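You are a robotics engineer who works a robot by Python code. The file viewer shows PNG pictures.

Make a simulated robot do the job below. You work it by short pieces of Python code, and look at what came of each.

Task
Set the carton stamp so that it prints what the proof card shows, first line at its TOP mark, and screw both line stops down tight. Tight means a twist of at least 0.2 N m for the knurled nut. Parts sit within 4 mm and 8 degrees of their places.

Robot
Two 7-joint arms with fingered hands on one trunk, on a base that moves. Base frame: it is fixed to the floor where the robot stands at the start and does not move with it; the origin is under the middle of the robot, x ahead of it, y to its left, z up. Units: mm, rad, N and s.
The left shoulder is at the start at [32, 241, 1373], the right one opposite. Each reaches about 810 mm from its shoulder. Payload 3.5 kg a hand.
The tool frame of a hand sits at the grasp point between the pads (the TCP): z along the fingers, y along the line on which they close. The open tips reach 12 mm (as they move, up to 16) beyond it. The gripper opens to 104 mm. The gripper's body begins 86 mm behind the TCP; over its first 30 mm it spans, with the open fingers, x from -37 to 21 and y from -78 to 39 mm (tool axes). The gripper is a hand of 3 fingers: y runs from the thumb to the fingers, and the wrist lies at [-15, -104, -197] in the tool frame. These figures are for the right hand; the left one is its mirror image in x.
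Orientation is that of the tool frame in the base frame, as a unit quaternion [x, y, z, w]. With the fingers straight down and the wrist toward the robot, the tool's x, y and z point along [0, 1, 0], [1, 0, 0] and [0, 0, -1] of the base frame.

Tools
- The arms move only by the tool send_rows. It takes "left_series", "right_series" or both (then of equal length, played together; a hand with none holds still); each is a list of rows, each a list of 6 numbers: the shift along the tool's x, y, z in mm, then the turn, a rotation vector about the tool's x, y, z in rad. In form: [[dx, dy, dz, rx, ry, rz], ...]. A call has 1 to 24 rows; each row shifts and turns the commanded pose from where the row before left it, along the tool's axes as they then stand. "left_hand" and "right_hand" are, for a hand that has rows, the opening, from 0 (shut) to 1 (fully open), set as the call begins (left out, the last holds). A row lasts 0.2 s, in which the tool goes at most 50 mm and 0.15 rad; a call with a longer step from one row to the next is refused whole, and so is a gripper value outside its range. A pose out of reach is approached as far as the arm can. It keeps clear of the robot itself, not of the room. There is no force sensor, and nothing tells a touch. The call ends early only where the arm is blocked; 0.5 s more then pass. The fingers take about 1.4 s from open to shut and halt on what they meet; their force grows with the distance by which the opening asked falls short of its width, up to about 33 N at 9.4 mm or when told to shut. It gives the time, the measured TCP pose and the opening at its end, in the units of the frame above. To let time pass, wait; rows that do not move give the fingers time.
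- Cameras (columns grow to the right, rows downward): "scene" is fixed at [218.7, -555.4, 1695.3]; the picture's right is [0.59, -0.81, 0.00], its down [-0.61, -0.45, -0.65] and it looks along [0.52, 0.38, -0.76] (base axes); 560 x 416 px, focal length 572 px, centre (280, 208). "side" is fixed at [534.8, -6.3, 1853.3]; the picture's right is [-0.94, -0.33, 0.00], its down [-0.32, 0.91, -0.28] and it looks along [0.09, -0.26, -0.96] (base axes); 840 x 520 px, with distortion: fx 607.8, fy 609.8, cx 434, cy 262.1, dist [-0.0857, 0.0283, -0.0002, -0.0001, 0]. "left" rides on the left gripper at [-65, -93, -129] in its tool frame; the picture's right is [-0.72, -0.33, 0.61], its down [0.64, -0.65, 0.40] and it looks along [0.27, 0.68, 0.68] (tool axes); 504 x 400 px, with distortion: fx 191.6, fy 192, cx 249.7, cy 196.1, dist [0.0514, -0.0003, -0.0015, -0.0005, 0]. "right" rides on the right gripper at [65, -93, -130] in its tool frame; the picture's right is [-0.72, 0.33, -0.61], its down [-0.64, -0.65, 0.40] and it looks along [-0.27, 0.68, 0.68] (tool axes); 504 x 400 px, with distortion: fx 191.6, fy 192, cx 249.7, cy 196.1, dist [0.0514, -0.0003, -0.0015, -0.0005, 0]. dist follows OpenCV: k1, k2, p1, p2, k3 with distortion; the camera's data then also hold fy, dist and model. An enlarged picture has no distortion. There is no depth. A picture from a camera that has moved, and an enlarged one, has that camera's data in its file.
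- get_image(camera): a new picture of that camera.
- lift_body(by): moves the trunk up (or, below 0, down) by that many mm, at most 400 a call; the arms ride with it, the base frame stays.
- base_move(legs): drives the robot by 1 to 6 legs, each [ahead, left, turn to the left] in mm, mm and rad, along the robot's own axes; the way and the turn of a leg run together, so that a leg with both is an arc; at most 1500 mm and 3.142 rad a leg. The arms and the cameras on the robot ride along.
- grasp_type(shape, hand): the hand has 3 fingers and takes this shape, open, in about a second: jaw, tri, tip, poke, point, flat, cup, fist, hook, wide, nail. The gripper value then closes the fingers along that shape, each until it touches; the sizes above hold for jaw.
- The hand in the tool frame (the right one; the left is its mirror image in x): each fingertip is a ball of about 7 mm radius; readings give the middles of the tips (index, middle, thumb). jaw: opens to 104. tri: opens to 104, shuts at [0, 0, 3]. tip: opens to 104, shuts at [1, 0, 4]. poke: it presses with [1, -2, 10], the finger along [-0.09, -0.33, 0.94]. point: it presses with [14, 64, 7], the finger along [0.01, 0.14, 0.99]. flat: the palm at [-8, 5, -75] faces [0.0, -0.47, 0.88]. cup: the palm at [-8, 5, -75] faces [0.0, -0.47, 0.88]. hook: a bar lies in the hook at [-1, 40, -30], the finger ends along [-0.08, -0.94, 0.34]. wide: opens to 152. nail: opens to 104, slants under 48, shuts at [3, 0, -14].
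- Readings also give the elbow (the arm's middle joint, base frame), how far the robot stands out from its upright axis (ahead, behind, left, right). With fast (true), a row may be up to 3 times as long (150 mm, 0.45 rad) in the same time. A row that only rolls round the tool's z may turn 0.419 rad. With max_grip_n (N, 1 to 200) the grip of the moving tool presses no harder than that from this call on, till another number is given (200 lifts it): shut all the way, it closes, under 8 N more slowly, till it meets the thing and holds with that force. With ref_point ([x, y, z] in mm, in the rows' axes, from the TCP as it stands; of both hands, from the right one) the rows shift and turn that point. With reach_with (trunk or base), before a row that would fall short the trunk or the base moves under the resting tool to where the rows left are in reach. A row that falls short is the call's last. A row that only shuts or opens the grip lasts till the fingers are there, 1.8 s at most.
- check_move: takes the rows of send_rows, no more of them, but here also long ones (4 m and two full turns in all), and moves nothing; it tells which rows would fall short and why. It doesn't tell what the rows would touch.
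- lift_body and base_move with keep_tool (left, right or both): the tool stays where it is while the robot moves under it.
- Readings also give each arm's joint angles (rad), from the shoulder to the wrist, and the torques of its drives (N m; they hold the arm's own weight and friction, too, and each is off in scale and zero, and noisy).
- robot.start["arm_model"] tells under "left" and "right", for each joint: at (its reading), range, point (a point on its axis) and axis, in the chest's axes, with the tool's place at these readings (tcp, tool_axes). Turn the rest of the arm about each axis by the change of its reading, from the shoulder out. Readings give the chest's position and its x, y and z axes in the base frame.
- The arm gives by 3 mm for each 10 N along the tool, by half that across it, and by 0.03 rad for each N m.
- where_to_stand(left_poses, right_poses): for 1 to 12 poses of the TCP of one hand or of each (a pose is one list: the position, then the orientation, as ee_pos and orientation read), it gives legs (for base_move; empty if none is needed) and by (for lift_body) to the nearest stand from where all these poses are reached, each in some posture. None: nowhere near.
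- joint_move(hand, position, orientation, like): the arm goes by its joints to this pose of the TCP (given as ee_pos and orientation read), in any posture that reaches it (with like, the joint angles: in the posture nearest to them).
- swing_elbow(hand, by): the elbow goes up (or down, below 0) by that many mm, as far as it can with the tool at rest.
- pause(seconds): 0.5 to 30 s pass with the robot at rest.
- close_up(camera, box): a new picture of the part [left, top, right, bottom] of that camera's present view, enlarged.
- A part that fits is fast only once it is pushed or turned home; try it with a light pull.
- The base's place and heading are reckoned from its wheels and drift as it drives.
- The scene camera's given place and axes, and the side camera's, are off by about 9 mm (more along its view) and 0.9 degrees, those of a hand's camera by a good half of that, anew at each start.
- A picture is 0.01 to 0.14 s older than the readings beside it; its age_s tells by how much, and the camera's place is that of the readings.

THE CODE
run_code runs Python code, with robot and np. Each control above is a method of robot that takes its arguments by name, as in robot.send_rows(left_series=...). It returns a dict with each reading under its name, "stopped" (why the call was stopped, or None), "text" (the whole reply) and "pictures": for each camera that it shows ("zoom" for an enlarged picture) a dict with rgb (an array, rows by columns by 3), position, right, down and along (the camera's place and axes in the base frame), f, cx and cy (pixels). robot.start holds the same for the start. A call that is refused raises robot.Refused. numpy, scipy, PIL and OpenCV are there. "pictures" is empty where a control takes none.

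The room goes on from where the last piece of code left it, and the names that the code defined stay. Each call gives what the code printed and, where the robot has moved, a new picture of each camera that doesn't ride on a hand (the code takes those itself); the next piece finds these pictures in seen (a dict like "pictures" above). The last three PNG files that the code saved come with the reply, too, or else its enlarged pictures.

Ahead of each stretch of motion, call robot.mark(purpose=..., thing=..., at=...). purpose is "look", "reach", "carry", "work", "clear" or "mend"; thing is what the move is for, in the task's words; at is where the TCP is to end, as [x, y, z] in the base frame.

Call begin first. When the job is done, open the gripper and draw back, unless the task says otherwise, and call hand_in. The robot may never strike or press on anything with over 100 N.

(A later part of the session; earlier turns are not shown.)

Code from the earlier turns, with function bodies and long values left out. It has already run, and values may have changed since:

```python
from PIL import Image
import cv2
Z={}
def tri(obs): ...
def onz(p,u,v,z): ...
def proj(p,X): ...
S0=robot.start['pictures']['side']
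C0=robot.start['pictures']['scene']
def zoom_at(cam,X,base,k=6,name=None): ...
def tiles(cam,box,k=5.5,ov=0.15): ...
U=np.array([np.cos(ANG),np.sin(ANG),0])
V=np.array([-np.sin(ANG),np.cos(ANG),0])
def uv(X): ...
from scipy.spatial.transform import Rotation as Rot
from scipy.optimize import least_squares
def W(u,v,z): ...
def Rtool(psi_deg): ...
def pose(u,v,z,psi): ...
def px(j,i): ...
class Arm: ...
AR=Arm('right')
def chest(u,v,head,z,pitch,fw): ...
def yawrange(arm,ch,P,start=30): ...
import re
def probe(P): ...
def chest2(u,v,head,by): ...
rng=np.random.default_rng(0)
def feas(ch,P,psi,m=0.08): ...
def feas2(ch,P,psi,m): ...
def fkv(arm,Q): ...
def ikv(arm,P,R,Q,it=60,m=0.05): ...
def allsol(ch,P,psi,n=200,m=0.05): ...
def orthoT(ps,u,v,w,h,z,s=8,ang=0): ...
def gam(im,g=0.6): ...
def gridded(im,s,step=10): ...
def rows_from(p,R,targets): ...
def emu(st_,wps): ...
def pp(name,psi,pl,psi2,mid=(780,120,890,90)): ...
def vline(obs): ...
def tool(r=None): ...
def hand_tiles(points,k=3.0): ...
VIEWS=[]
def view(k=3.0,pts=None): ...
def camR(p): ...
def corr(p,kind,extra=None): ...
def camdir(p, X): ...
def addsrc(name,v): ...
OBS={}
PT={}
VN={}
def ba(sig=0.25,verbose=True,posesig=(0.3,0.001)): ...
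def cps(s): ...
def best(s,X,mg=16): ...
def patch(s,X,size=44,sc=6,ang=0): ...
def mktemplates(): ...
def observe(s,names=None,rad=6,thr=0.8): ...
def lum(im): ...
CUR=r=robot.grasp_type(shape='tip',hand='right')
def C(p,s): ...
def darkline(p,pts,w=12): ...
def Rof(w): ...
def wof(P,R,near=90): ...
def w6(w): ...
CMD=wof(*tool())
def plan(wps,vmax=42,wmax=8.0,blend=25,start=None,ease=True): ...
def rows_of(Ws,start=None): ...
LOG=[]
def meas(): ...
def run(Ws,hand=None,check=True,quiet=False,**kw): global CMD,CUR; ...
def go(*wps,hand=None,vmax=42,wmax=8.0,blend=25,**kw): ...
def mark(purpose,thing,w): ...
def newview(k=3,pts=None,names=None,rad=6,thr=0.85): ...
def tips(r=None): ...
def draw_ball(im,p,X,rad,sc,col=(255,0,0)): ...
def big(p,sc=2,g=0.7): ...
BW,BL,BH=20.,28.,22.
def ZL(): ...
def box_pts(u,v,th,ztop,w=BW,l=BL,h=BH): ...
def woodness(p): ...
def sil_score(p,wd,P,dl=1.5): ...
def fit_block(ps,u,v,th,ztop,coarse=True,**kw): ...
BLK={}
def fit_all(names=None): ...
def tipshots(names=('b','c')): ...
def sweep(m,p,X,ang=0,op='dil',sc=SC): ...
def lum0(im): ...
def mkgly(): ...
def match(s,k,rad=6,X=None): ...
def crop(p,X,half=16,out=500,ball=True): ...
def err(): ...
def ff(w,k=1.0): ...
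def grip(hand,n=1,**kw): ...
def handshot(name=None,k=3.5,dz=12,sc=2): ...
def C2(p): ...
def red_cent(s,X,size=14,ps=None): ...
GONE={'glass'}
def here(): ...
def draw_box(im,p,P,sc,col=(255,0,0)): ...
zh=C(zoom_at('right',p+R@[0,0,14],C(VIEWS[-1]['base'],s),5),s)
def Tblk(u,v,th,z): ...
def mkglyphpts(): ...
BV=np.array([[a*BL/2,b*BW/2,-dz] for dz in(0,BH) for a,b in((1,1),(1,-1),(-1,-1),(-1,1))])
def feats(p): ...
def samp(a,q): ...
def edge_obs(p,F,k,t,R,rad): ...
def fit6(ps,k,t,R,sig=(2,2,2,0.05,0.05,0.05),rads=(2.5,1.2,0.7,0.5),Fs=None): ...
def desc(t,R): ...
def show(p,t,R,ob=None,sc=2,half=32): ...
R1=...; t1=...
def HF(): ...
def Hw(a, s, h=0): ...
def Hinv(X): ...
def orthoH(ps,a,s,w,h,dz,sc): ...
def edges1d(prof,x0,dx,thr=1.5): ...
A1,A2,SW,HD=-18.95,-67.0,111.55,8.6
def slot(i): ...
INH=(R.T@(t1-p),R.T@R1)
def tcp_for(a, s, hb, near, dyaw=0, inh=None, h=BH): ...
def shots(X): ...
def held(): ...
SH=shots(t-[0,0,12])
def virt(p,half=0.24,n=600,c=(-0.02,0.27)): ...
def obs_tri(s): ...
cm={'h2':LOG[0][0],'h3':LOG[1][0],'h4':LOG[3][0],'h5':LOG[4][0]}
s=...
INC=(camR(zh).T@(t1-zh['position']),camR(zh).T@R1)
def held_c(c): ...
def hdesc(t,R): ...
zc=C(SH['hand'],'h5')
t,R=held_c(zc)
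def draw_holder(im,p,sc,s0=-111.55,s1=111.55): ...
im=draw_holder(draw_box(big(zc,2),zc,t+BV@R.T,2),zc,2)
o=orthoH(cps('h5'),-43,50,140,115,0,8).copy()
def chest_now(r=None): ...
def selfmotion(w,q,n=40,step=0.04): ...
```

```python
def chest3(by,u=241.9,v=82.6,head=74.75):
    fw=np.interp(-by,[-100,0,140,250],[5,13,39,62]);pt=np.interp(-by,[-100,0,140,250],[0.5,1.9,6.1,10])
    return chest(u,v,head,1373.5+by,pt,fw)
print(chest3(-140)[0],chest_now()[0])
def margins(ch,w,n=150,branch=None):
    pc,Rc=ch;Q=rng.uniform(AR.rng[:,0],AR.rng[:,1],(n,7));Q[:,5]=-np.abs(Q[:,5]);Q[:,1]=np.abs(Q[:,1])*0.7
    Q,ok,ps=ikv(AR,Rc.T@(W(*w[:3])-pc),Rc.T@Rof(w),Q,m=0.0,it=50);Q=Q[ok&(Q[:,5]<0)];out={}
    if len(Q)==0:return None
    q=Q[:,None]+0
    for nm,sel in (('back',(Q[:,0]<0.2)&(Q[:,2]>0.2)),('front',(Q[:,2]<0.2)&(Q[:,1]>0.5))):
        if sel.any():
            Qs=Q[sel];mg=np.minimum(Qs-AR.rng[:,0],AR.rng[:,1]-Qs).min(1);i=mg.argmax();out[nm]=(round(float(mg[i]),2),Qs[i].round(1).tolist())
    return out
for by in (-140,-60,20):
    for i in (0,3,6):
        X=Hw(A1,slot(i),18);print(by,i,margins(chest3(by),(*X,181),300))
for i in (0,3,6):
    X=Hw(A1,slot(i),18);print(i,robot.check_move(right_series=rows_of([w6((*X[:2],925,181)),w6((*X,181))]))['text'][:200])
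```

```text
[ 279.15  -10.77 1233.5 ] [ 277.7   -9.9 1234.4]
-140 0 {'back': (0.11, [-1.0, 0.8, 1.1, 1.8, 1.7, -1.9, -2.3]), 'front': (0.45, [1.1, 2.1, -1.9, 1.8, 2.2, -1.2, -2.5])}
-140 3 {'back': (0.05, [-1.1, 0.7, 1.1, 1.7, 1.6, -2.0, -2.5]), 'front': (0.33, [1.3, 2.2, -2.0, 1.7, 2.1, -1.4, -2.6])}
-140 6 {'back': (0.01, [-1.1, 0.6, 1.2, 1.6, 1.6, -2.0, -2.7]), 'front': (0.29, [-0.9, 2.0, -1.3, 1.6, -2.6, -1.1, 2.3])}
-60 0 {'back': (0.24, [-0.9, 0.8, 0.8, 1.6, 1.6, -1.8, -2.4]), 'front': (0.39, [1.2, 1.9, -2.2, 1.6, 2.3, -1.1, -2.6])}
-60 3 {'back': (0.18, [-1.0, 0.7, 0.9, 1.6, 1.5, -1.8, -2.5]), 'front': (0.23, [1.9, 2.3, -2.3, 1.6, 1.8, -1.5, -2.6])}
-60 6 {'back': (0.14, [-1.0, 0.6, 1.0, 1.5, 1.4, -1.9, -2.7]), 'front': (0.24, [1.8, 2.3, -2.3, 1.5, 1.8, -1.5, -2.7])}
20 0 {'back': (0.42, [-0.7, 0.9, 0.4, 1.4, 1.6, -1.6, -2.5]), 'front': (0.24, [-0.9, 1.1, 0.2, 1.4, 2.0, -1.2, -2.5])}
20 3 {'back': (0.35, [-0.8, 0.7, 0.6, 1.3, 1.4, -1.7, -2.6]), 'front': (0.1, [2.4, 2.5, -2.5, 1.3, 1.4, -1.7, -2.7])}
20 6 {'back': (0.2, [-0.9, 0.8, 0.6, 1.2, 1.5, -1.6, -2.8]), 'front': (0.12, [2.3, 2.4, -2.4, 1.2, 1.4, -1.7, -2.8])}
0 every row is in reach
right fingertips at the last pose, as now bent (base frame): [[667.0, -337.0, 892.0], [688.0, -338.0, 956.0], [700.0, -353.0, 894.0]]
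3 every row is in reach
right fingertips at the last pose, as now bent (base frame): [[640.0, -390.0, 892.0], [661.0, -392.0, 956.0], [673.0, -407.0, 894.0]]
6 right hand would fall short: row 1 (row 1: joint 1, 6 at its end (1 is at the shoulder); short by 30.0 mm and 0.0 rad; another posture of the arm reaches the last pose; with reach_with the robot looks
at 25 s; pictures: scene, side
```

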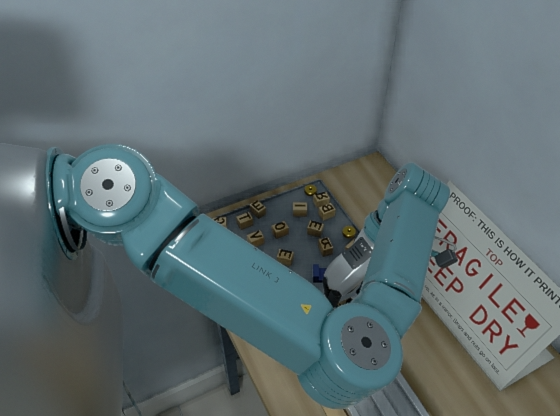

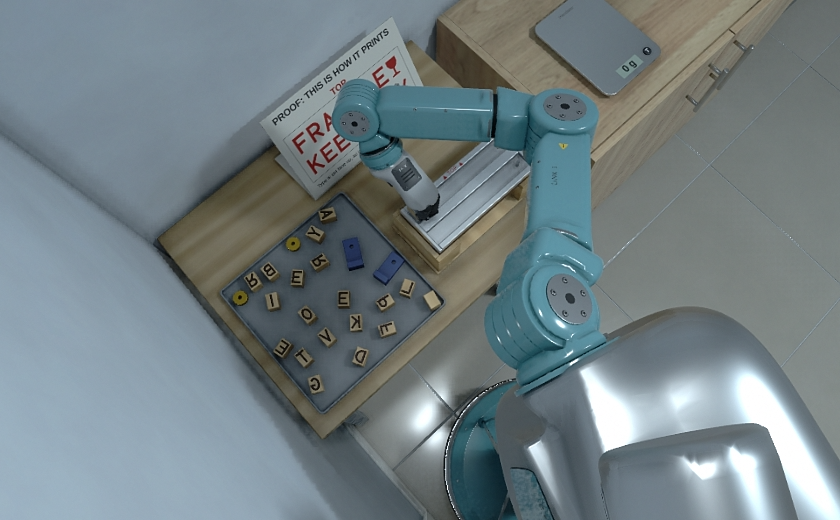

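```python
def dark_min(prof,x0,dx,c,w=2.5):
    i0=int((c+w-x0)/dx);i1=int((c-w-x0)/dx);i0,i1=min(i0,i1),max(i0,i1)
    pr=cv2.GaussianBlur(prof[:,None],(0,0),1.5)[:,0];d2=np.gradient(np.gradient(pr));i=i0+d2[i0:i1].argmax()
    return x0+dx*(i+0.5*(d2[i-1]-d2[i+1])/(d2[i-1]-2*d2[i]+d2[i+1])),d2[i]
def locate(c0,tiles_,lines,ss,iters=3,w=2.5,use_tri=True,verbose=False):
    # shift (a,s,h) and yaw/roll of the hand camera against the holder, from rail lines and the TOP mark
    yaw=np.radians(HF()[1]);Ah=np.cos(yaw)*U+np.sin(yaw)*V;Sh=-np.sin(yaw)*U+np.cos(yaw)*V;Zh=np.array([0,0,1.]);M=np.stack([Ah,Sh,Zh],1)
    x=np.zeros(6)
    def mv(p,x):
        q=dict(p);Rm=Rot.from_rotvec(M@x[3:]).as_matrix();q['position']=p['position']+M@x[:3]
        q['right'],q['down'],q['along']=Rm@p['right'],Rm@p['down'],Rm@p['along'];return q
    def pick(ps,X,mg):
        b=None
        for p in ps:
            if (X-p['position'])@p['along']<30:continue
            q=proj(p,X+np.array([[mg,0,0],[-mg,0,0],[0,mg,0],[0,-mg,0]]))
            if np.all(q>=0) and np.all(q<[503,395]) and (b is None or p['f']>b['f']):b=p
        return b
    for it in range(iters):
        ps=[mv(p,x) for p in tiles_];ob=[]
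        for a,h in lines:
            for s in ss:
                p=pick(ps,W(*Hw(a,s,h)),6)
                if p is None:continue
                pr=orthoH([p],a,s,8,12,h,10).astype(float).mean((1,2));m,q=dark_min(pr,a+6,-0.1,a,w if it==0 else 1.0)
                if q>1.0:ob.append((0,camdir(p,W(*Hw(m,s,h))),np.array([a,s,h])))
        if use_tri:
            for nm in ('triL','triR'):
                p=pick(ps,PT[nm],7)
                if p is None:continue
                X=PT[nm]
                for _ in range(2):X,ar=red_cent(None,X,12,[p])
                if 22<ar<40:ob.append((1,camdir(p,X),Hinv(uv(PT[nm]))))
        def f(x):
            c=mv(c0,x);R=camR(c);e=[]
            for ty,d,T in ob:
                dd=R@np.r_[d,1];z=HF()[0][2]+T[2];X=Hinv(uv(c['position']+dd*(z-c['position'][2])/dd[2]))
                e+=[X[0]-T[0]]+([X[1]-T[1]] if ty else [])
            return np.r_[np.array(e)/0.12,x/np.array([1.5,1,1,.0015,.0015,.0015])]
        sol=least_squares(f,x,loss='soft_l1',x_scale=[1,1,1,.003,.003,.003]);x=sol.x
    if verbose:print('locate',x[:3],np.degrees(x[3:]),'n',len(ob),'tri',sum(o[0] for o in ob),'rms',np.sqrt(np.mean(sol.fun[:-6]**2)).round(2)*0.12 if ob else None)
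    return (lambda p:mv(p,x)),x
FARL=[(-2.88,0),(-50.85,0)]
loc,x=locate(C(VIEWS[5]['base'],'h5'),cps('h5'),FARL,(70,50,30,-30,-50),verbose=True);print(hdesc(*held_c(loc(zc))))
CUR=robot.swing_elbow(hand='right',by=20);print(CUR['right_joint angles'],meas(),CUR['stopped'])
def look(lines,ss,k=3.2,name='a'):
    global SH
    base=robot.get_image(camera='right')['pictures']['right'];b=C2(base);t,R=held_c(b)
    zb=C2(zoom_at('right',t-[0,0,12],b,4))
    ts=[b,zb]+[C2(zoom_at('right',W(*Hw(-28,s,0)),b,k)) for s in (max(ss)-15,min(ss)+15)]+[C2(zoom_at('right',W(*Hw(0,0,0)),b,k))]
    loc,x=locate(b,ts,lines,ss,verbose=True);zb=loc(zb);SH=dict(base=loc(b),hand=zb,tiles=[loc(p) for p in ts])
    t,R=held_c(zb);d=hdesc(t,R);print('held a,s,h,yaw,tilt',d)
    if name:Image.fromarray(draw_holder(draw_box(big(zb,2),zb,t+BV@R.T,2),zb,2)).save(name+'.png')
    return d
d=look(FARL,(70,50,30,-30,-50))
```

```text
locate [0.11 0.03 0.14] [0.02 0.   0.04] n 9 tri 2 rms 0.044399999999999995
[-14.74  98.76   2.93   0.13   0.25  -0.04]
[-1.037, 0.756, 1.115, 1.805, 1.707, -1.934, -2.278] [766.96  10.63 907.8  180.63  -0.69  -0.26] None
locate [-0.82 -0.69  0.17] [-0.02  0.01  0.  ] n 12 tri 2 rms 0.036
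held a,s,h,yaw,tilt [-14.76  99.15   3.27   0.1    0.16   0.03]
at 25 s; pictures: scene, side, a.png
```

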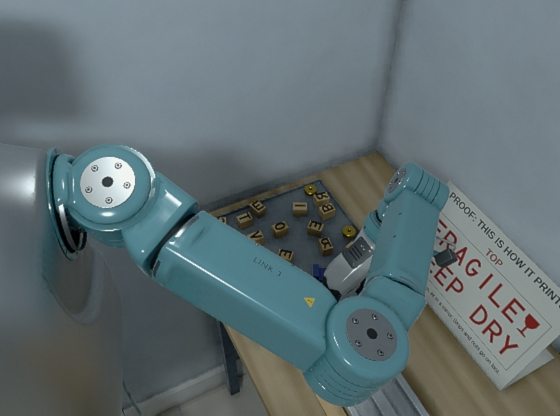

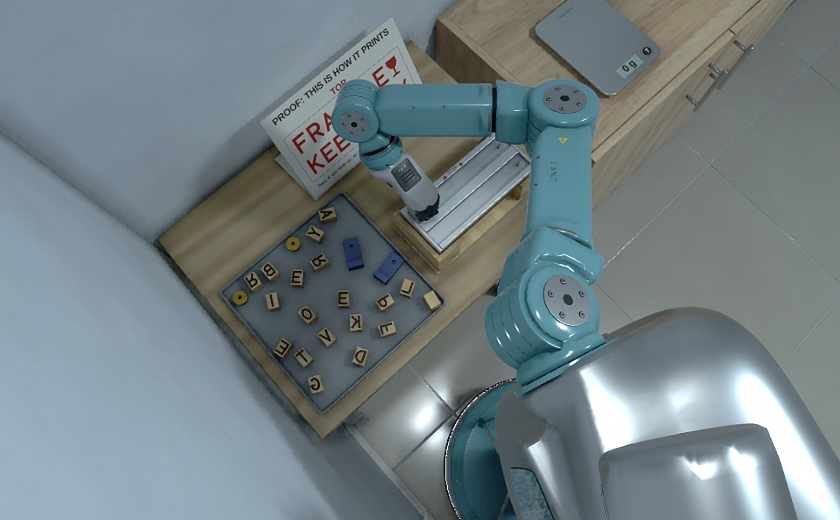

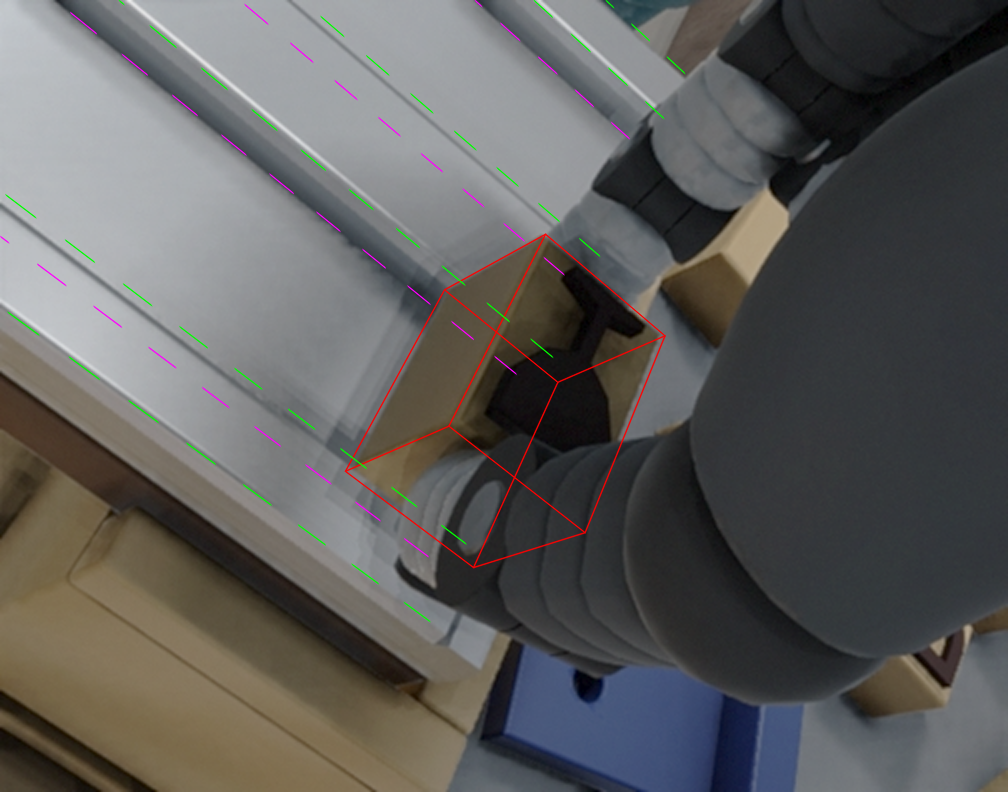

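```python
def dH(da=0,ds=0,dh=0,dpsi=0,base=None):
    t=np.radians(HF()[1]);b=CMD if base is None else base
    return b+np.array([da*np.cos(t)-ds*np.sin(t),da*np.sin(t)+ds*np.cos(t),dh,dpsi,0,0])
A1=-18.9
da=A1-d[0];ds=slot(0)-2.5-d[1]
run([dH(da,ds,-1),dH(da,ds,-2.5),dH(da,ds,-6),dH(da,ds,-7.3-d[2])])
d=look(FARL,(70,50,30,-30,-50))
```

```text
t26.4 n 4 at [761.79   9.5  896.6  180.63  -0.69  -0.26] err [ 1.26 -0.41 -1.04  0.13  0.16 -0.07] w 17.0 [-0.8, 17.2, 5.3] [0.6, -19.9, 3.7]
locate [-0.87 -0.16  0.24] [-0.03  0.01 -0.05] n 12 tri 2 rms 0.044399999999999995
held a,s,h,yaw,tilt [-19.6   99.18  -7.84   0.04   0.14   0.07]
at 26 s; pictures: scene, side, a.png
```

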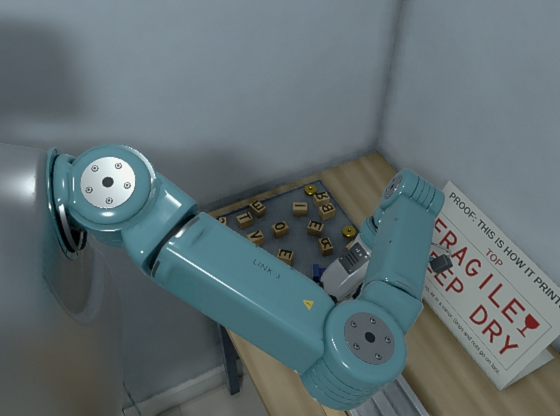

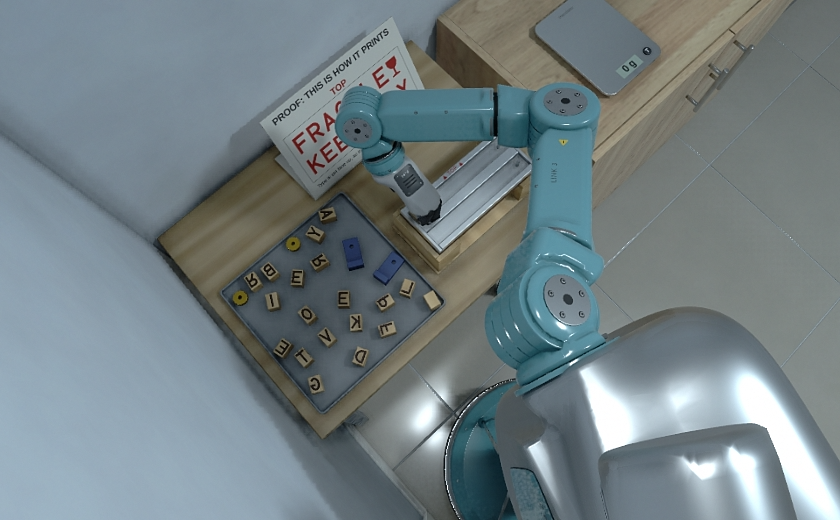

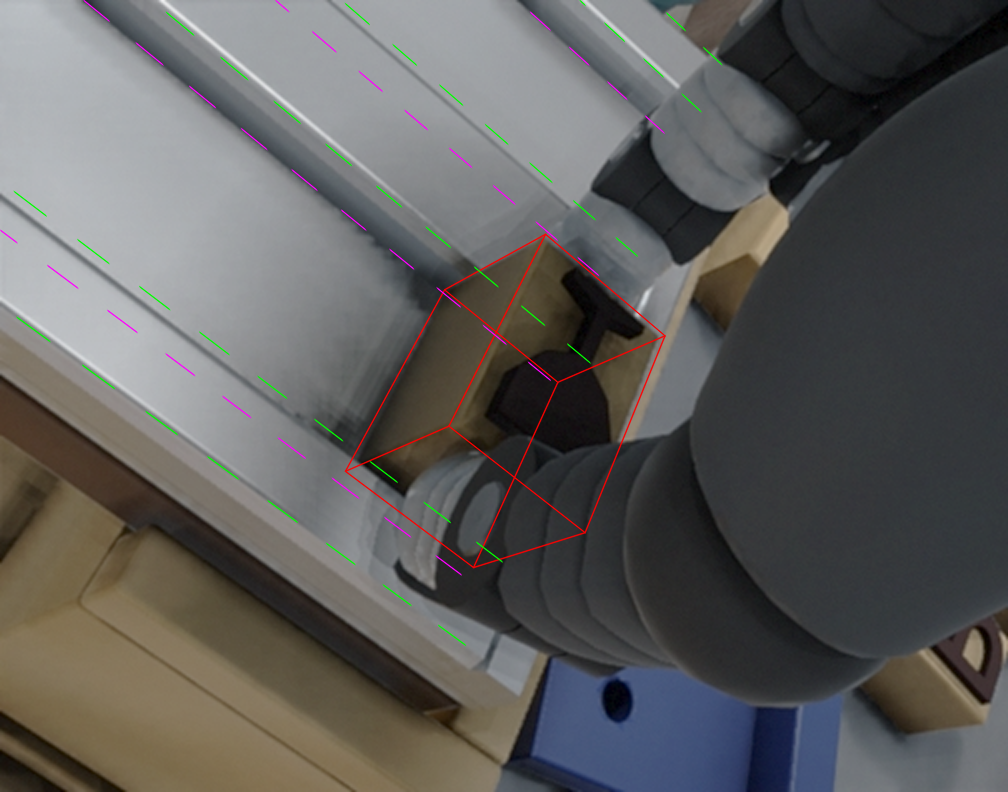

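```python
mark('carry','glass type',dH(0.4,2.5))
run([dH(0.3,1.5,0),dH(0.4,slot(0)+0.2-d[1],-0.2)],check=False)
mark('clear','glass type',dH(0,0,36))
grip(0.37)
go(dH(0,0,36),vmax=16)
CUR=robot.lift_body(by=85,keep_tool='right');print(CUR['stopped'],CUR['right_joint angles'],meas(),CMD,CUR['trunk travel left (down, up)'])
PLACED={'glass':(A1,slot(0))}
def check_line(cams=('side',),name='a',sc=5):
    ims=[]
    for cam in cams:
        base=C(S0 if cam=='side' else C0,cam)
        ps=[C(zoom_at(cam,W(*Hw(-43,s,5)),base,5.5),cam) for s in (-70,0,70)]
        Z['H'+cam]=ps;im=orthoH(ps,-43,0,250,115,BH-HD,sc).copy()
        for a in (A1,A2):
            for i in range(9):
                x=int(round((125-(SW-20*i))*sc));y=int(round((57.5-(a+43))*sc))
                for dy in (-14,14):cv2.drawMarker(im,(x,y+dy*sc),(255,0,0),cv2.MARKER_CROSS,7,1)
        ims.append(im)
    Image.fromarray(np.concatenate(ims,0)).save(name+'.png')
check_line(('side','scene'))
Image.fromarray(big(C2(zoom_at('right',W(*Hw(A1,slot(0),10)),C2(robot.get_image(camera='right')['pictures']['right']),4)))).save('b.png')
```

```text
t27.0 n 2 at [762.39  12.87 897.2  180.73  -0.63  -0.16] err [ 1.5   0.38 -0.24  0.23  0.22  0.03] w 17.0 [-0.8, 17.2, 5.3] [0.1, -20.7, 3.1]
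t28.5 n 1 at [761.85  13.26 896.9  180.63  -0.69  -0.26] err [ 0.95  0.77 -0.54  0.13  0.16 -0.07] w 42.5 [-0.2, 28.5, 4.5] [0.0, -27.8, 3.1]
t29.7 n 4 at [762.73  11.8  932.2  180.63  -0.69  -0.26] err [ 1.83 -0.68 -1.24  0.13  0.16 -0.07] w 37.3 [0.2, 26.5, 4.6] [0.0, -27.8, 3.1]
None [-0.963, 0.794, 0.881, 1.696, 1.616, -1.803, -2.318] [762.77  11.94 931.9  180.63  -0.69  -0.26] [760.89  12.48 933.44 180.5   -0.85  -0.19] [-413.0, 341.0]
at 32 s; pictures: scene, side, a.png, b.png
```

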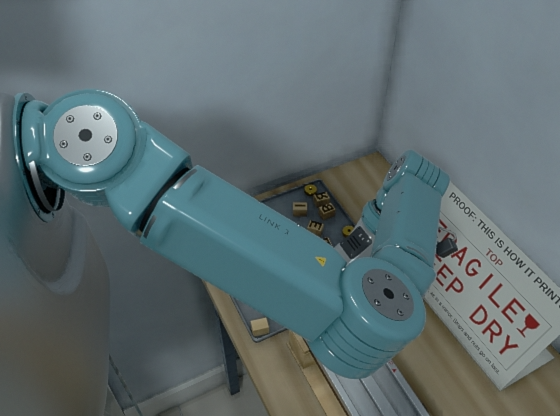

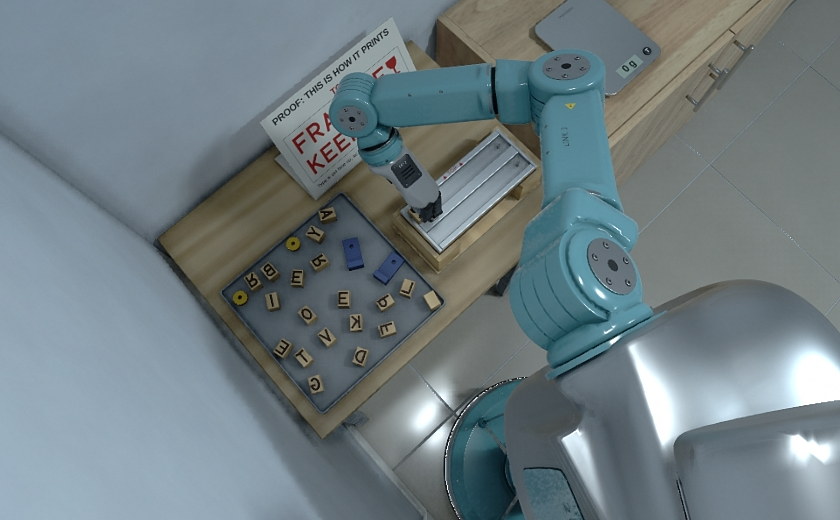

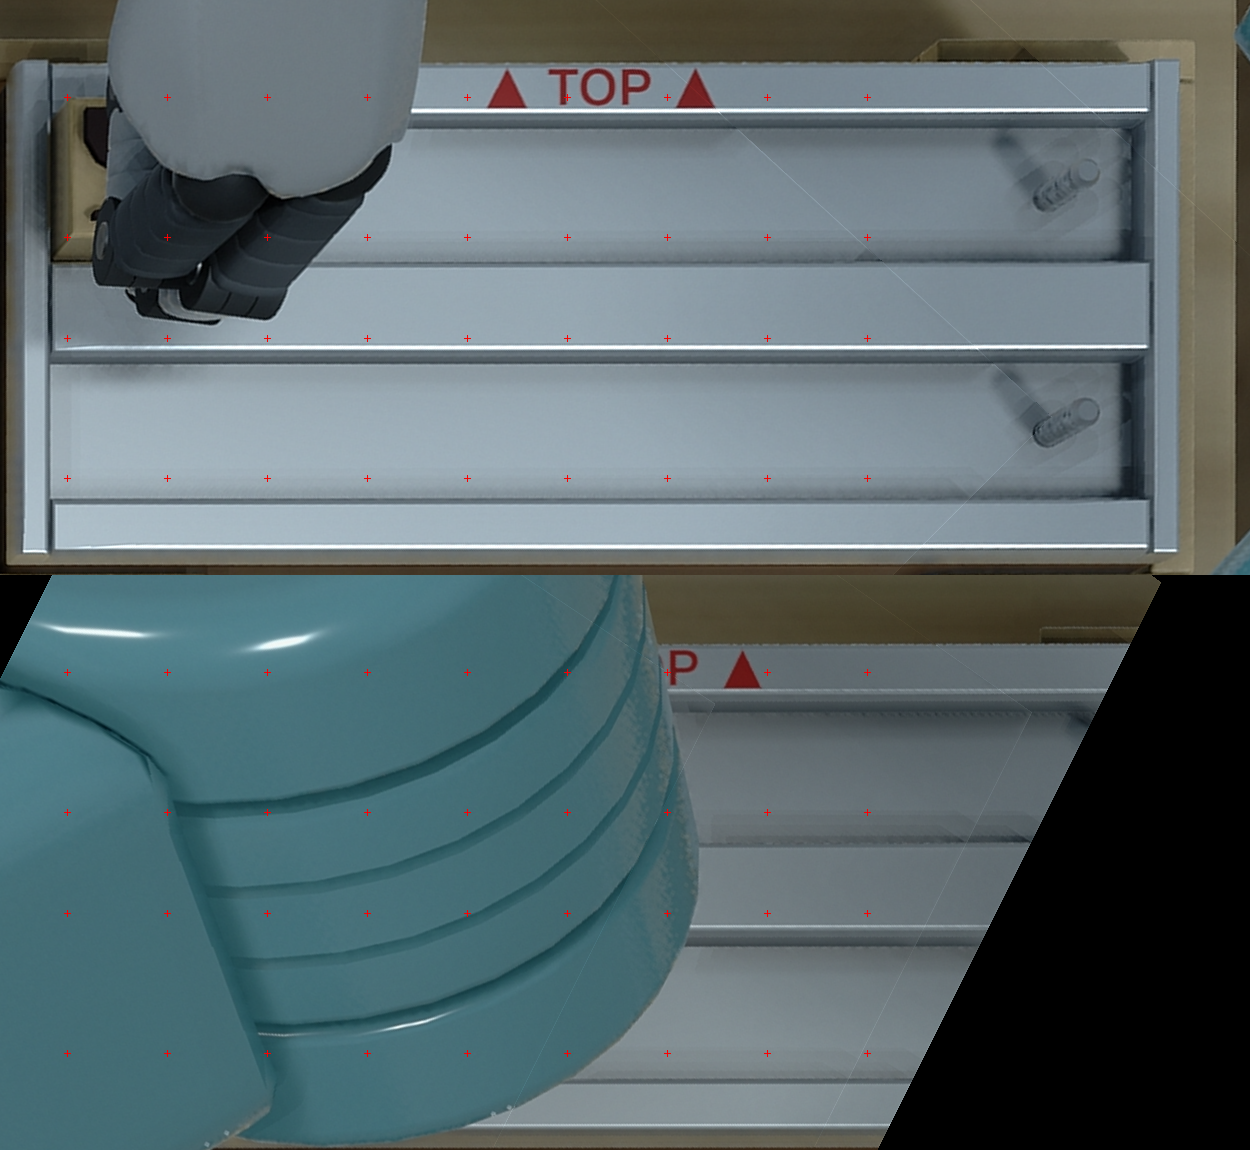

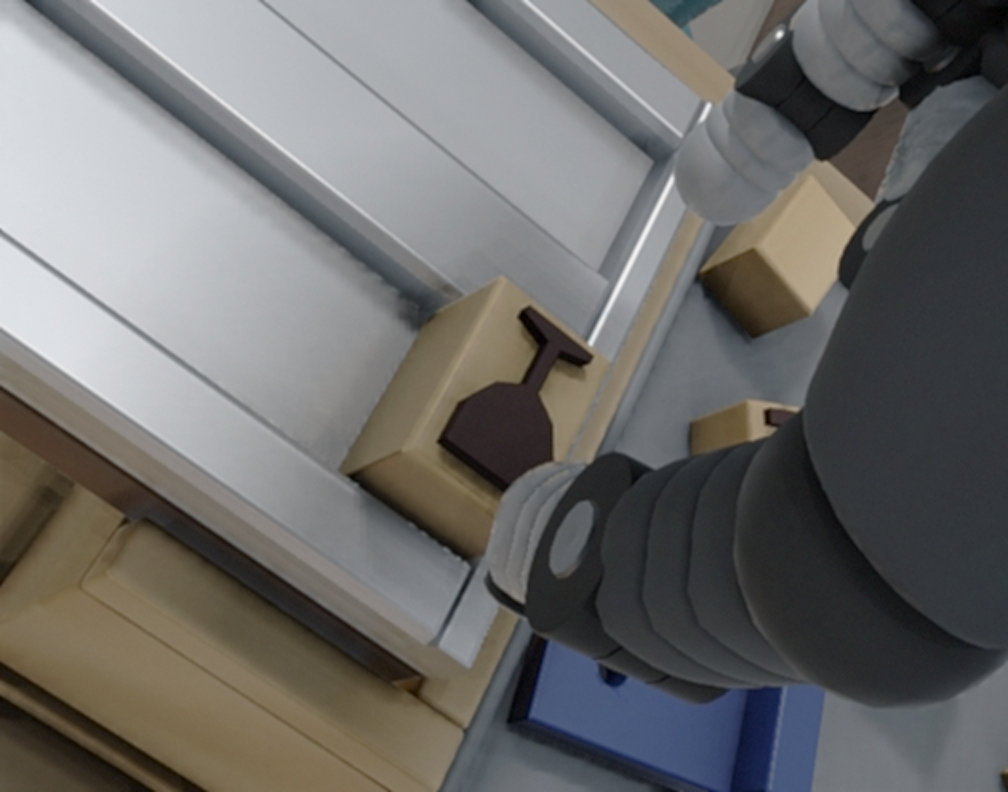

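```python
fit_all([k for k in BLK if k not in GONE]);ZG=ZL()+2.4;print(ZG,{k:v for k,v in BLK.items()})
ZS=934.
def psi_pick(k,pl):
    a=BLK[k][2]+pl-HF()[1]*0
    return a-360*round((a-80)/360)
def approach_wps(tg,start=None):
    c=CMD if start is None else w6(start);tg=w6(tg);up=tg+[0,0,38,0,0,0];wps=[]
    if c[1]<70:
        f=np.clip((min(85,tg[1])-c[1])/(tg[1]-c[1]),0,1);m=c+(up-c)*f;m[2]=ZS
        if tg[1]<130: m=up.copy();m[2]=ZS-5;return [m,tg]
        wps.append(m)
    return wps+[up,tg]
def carry_wps(hv,start=None):
    c=CMD if start is None else w6(start);hv=w6(hv);up=c+[0,0,42,0,0,0];top=hv.copy();top[2]=max(ZS,hv[2]+15)
    if c[1]<130: up[2]=ZS;return [up,top,hv]
    f=(85-c[1])/(hv[1]-c[1]);m=up+(top-up)*f;m[2]=ZS
    return [up,m,top,hv]
def test(seq,start=None):
    s=CMD if start is None else w6(start);wp=[]
    for w in seq:
        w=w6(w)
        if abs(w[3]-(wp[-1] if wp else s)[3])>150:wp.append(((wp[-1] if wp else s)+w)/2)
        wp.append(w)
    t=robot.check_move(right_series=rows_of(wp,s))['text']
    if 'every row' in t:return 'ok'
    m=re.search(r'\(row (\d+): ([^;]*);([^;]*)',t);return (wp[int(m.group(1))-1].round(),m.group(2),m.group(3)) if m else t
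def cycle(k,pl,a,i,start):
    tg=(*BLK[k][:2],ZG,psi_pick(k,pl));X=Hw(a,slot(i)-3,29);hv=(*X,pl+1)
    return approach_wps(tg,start)+carry_wps(hv,tg)+[w6(hv)-[0,0,11,0,0,0],w6((*X[:2],ZS,pl+1))]
for k,pl,a,i in [('E3',180,A1,1),('L',180,A1,2),('I',180,A1,3),('G',180,A1,4),('A',180,A1,5),('Ra',180,A1,6),('F',0,A1,7),('Y',0,A2,0),('Rb',0,A2,1),('D',180,A2,2),('sp',180,A2,3),('sp',0,A2,3),('P',0,A2,4),('E1',0,A2,5),('E2',0,A2,6),('K',0,A2,7),('K',180,A2,7)]:
    print(k,pl,round(psi_pick(k,pl)),test(cycle(k,pl,a,i,CMD)))
```

```text
824.660793033264 {'O': array([772.29, 262.07,   0.7 ]), 'T': array([718.58, 313.59,   0.57]), 'V': array([719.34, 261.32,   0.77]), 'E2': array([751.92, 196.91, 138.9 ]), 'K': array([705.53, 207.77, -37.85]), 'P': array([698.94, 146.5 ,  81.89]), 'Rb': array([832.59, 186.14,  82.54]), 'E1': array([836.15, 233.73, 134.62]), 'I': array([832.12, 292.92, -26.45]), 'B': array([878.51, 263.31,   0.67]), 'Y': array([878.92, 158.55,  19.62]), 'glass': array([826.52, 334.97, -37.34]), 'E3': array([754.96, 329.98, -74.53]), 'G': array([669.96, 326.73, -23.45]), 'D': array([655.37, 239.74, -60.4 ]), 'F': array([660.79, 175.03,  66.25]), 'L': array([692.51, 100.64, -61.52]), 'A': array([ 893.31,  118.88, -113.62]), 'Ra': array([883.96, 296.91, 172.98]), 'sp': array([647.1 ,  83.1 , -11.37])}
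E3 180 105 ok
L 180 118 ok
I 180 154 ok
G 180 157 ok
A 180 66 ok
Ra 180 -7 ok
F 0 66 ok
Y 0 20 ok
Rb 0 83 ok
D 180 120 ok
sp 180 169 ok
sp 0 -11 (array([647.,  83., 929., -11.,   0.,   0.]), "the arm would meet the robot's body", ' short by 36.0 mm and 0.908 rad')
P 0 82 ok
E1 0 135 ok
E2 0 139 ok
K 0 -38 (array([710.,  85., 934., -24.,   0.,   0.]), 'joint 4 at its end (1 is at the shoulder)', ' short by 4.0 mm and 0.0 rad')
K 180 142 ok
at 32 s; pictures: scene, side
```

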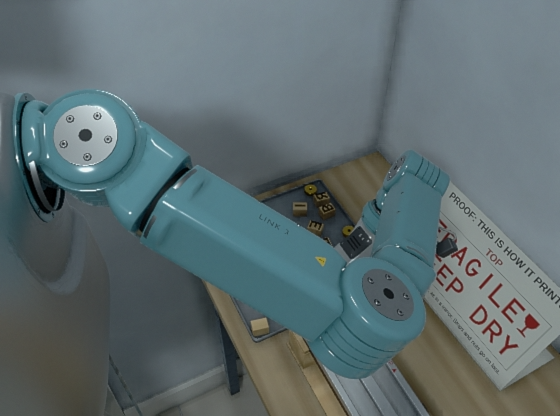

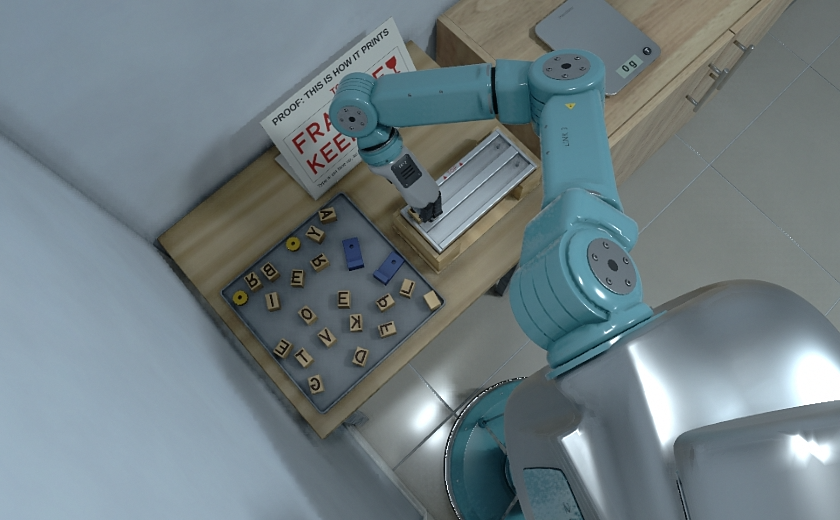

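```python
SHR=0.22
_eo=edge_obs
def edge_obs(p,F,k,t,R,rad):
    X,N,q,ty,ppm=_eo(p,F,k,t,R,rad)
    return X,N,q+(ty==0)[:,None]*N*SHR*ppm if len(X) else q,ty,ppm
NAME={'E1':'E','E2':'E','E3':'E','Ra':'R','Rb':'R','sp':'blank'}
def nm_(k): return NAME.get(k,k)+' type'
BIAS=np.array([0.,0.5,-0.9,0.1,0.1,0])
def reach(k,pl,lean=(0,0),dx=0,hand=None,wps=None):
    psi=psi_pick(k,pl);tg=w6((*BLK[k][:2],ZG,psi,*lean))
    if any(lean):   # keep the pads' middle where it would be upright
        tg[:3]+=uv(Rtool(psi)@[0,0,9.5]-Rof(tg)@[0,0,9.5])
    tg[:3]+=uv(Rof(tg)@[dx,0.6,0]);mark('reach',nm_(k),tg);t=tg-BIAS
    wp=(wps or approach_wps)(t);P1=plan(wp[:-1]+[t+[0,0,12,0,0,0]],blend=22)
    run(np.vstack([P1,t+[0,0,4,0,0,0],t]),hand=hand)
def inhand(k,name='a'):
    global INC,INH,HELD
    base=robot.get_image(camera='right')['pictures']['right'];b=C2(base);p,R=tool()
    # mean of the two pose readings
    pm=p+R@np.array([65,-93,-129.7]);sh=0.5*(pm-base['position']);b['position']=b['position']+sh
    z=C2(zoom_at('right',p+R@[0,0,14],b,5));z['position']=z['position']+sh
    p=p-sh;X=W(*BLK[k][:2],ZL()-1.6);y=R[:,1].copy();y[2]=0;y/=np.linalg.norm(y)
    X=X+y*((p+R@[0,-0.6,9.5]-X)@y);t,Rb=Tblk(*uv(X)[:2],BLK[k][2],X[2])
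    t1,R1,inf,ob=fit6([z],k,t,Rb,sig=(0.6,2,0.3,0.012,0.012,0.06))
    INC=(camR(z).T@(t1-z['position']),camR(z).T@R1);INH=(R.T@(t1-p),R.T@R1);HELD=k;GONE.add(k)
    print('in hand',INH[0],'pose',desc(t1,R1),'map',BLK[k],inf)
    if name:Image.fromarray(show(z,t1,R1,ob[0],half=36)).save(name+'.png')
def pinch(k,name='a'):
    grip(0.0,max_grip_n=10);inhand(k,name)
reach('E3',180);print(CUR['right_joint angles'])
pinch('E3')
```

```text
t34.8 n 14 at [758.33 332.97 839.1  105.3   -0.66   0.73] err [ 3.53  2.91 13.54 -0.07 -0.56  0.73] w 39.8 [0.2, 26.5, 4.6] [1.7, -28.9, 1.6]
[-0.108, 0.668, 0.185, 1.517, 1.15, -1.028, -0.867]
t39.9 n 1 at [757.3  332.99 837.9  105.18  -0.55   0.15] err [ 2.51  2.93 12.34 -0.19 -0.45  0.15] w 6.5 [3.3, -3.6, 0.7] [0.1, -14.1, 0.4]
in hand [ 2.01 -0.51 17.15] pose [755.89 330.81 820.68 -74.1    0.12   0.04] map [754.96 329.98 -74.53] [(9, 12, 0.05)]
at 40 s; pictures: scene, side, a.png
```

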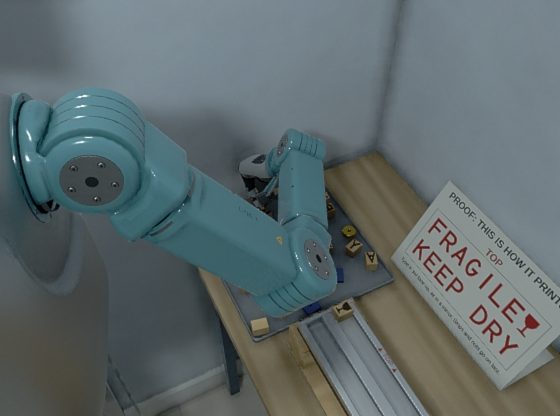

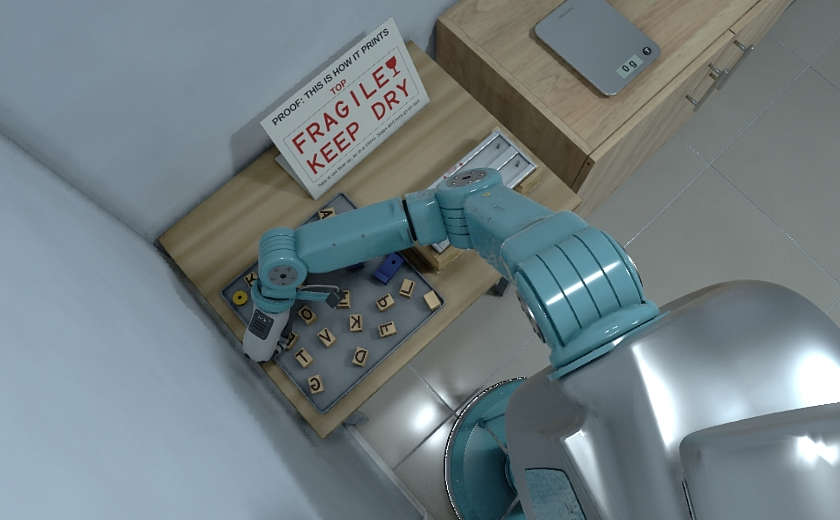

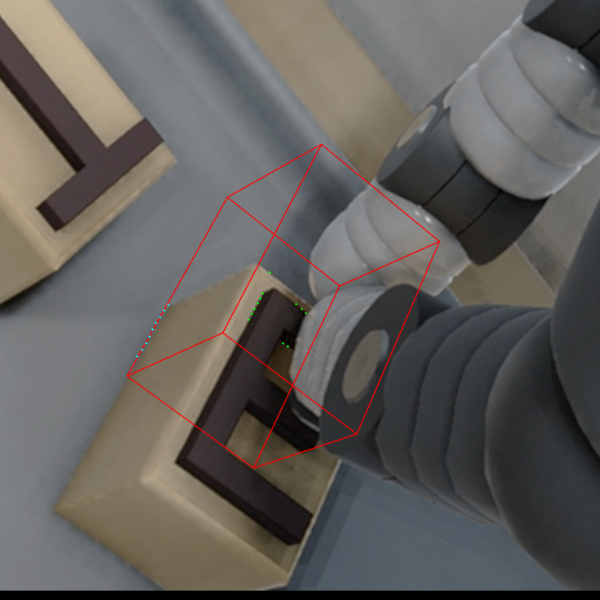

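```python
GONE.discard('E3')
mark('mend','E type',CMD+[0,0,32,0,0,0])
run([CMD+[0,0,14,0,0,0],CMD+[0,0,24,0,0,0]],check=False)
run([CMD+[0,-3,5,0,0,0],CMD+[0,-7,8,0,0,0],CMD+[0,-10,8,0,0,0]],hand=0.47,check=False)
base=robot.get_image(camera='right')['pictures']['right'];z=C2(zoom_at('right',W(757,315,812),C2(base),3));Image.fromarray(big(z)).save('a.png')
zs=C(zoom_at('side',W(757,315,812),C(S0,'side'),6),'side');Image.fromarray(big(zs,1.5)).save('b.png')
Image.fromarray(gridded(gam(orthoT([z],755,315,90,90,ZL(),s=8)),8)).save('c.png')
```

```text
t41.4 n 2 at [755.93 330.23 848.2  105.41  -0.19   0.17] err [ 1.13  0.18 -1.36  0.04 -0.09  0.17] w 0.0 [3.3, -1.0, 3.3] [-0.7, -13.8, 2.6]
t42.5 n 3 at [756.75 320.28 856.6  105.53  -0.15   0.06] err [ 1.95  0.22 -0.96  0.15 -0.05  0.06] w 47.2 [-0.6, 31.2, 4.2] [0.0, -32.0, 3.1]
at 42 s; pictures: scene, side, a.png, b.png, c.png
```

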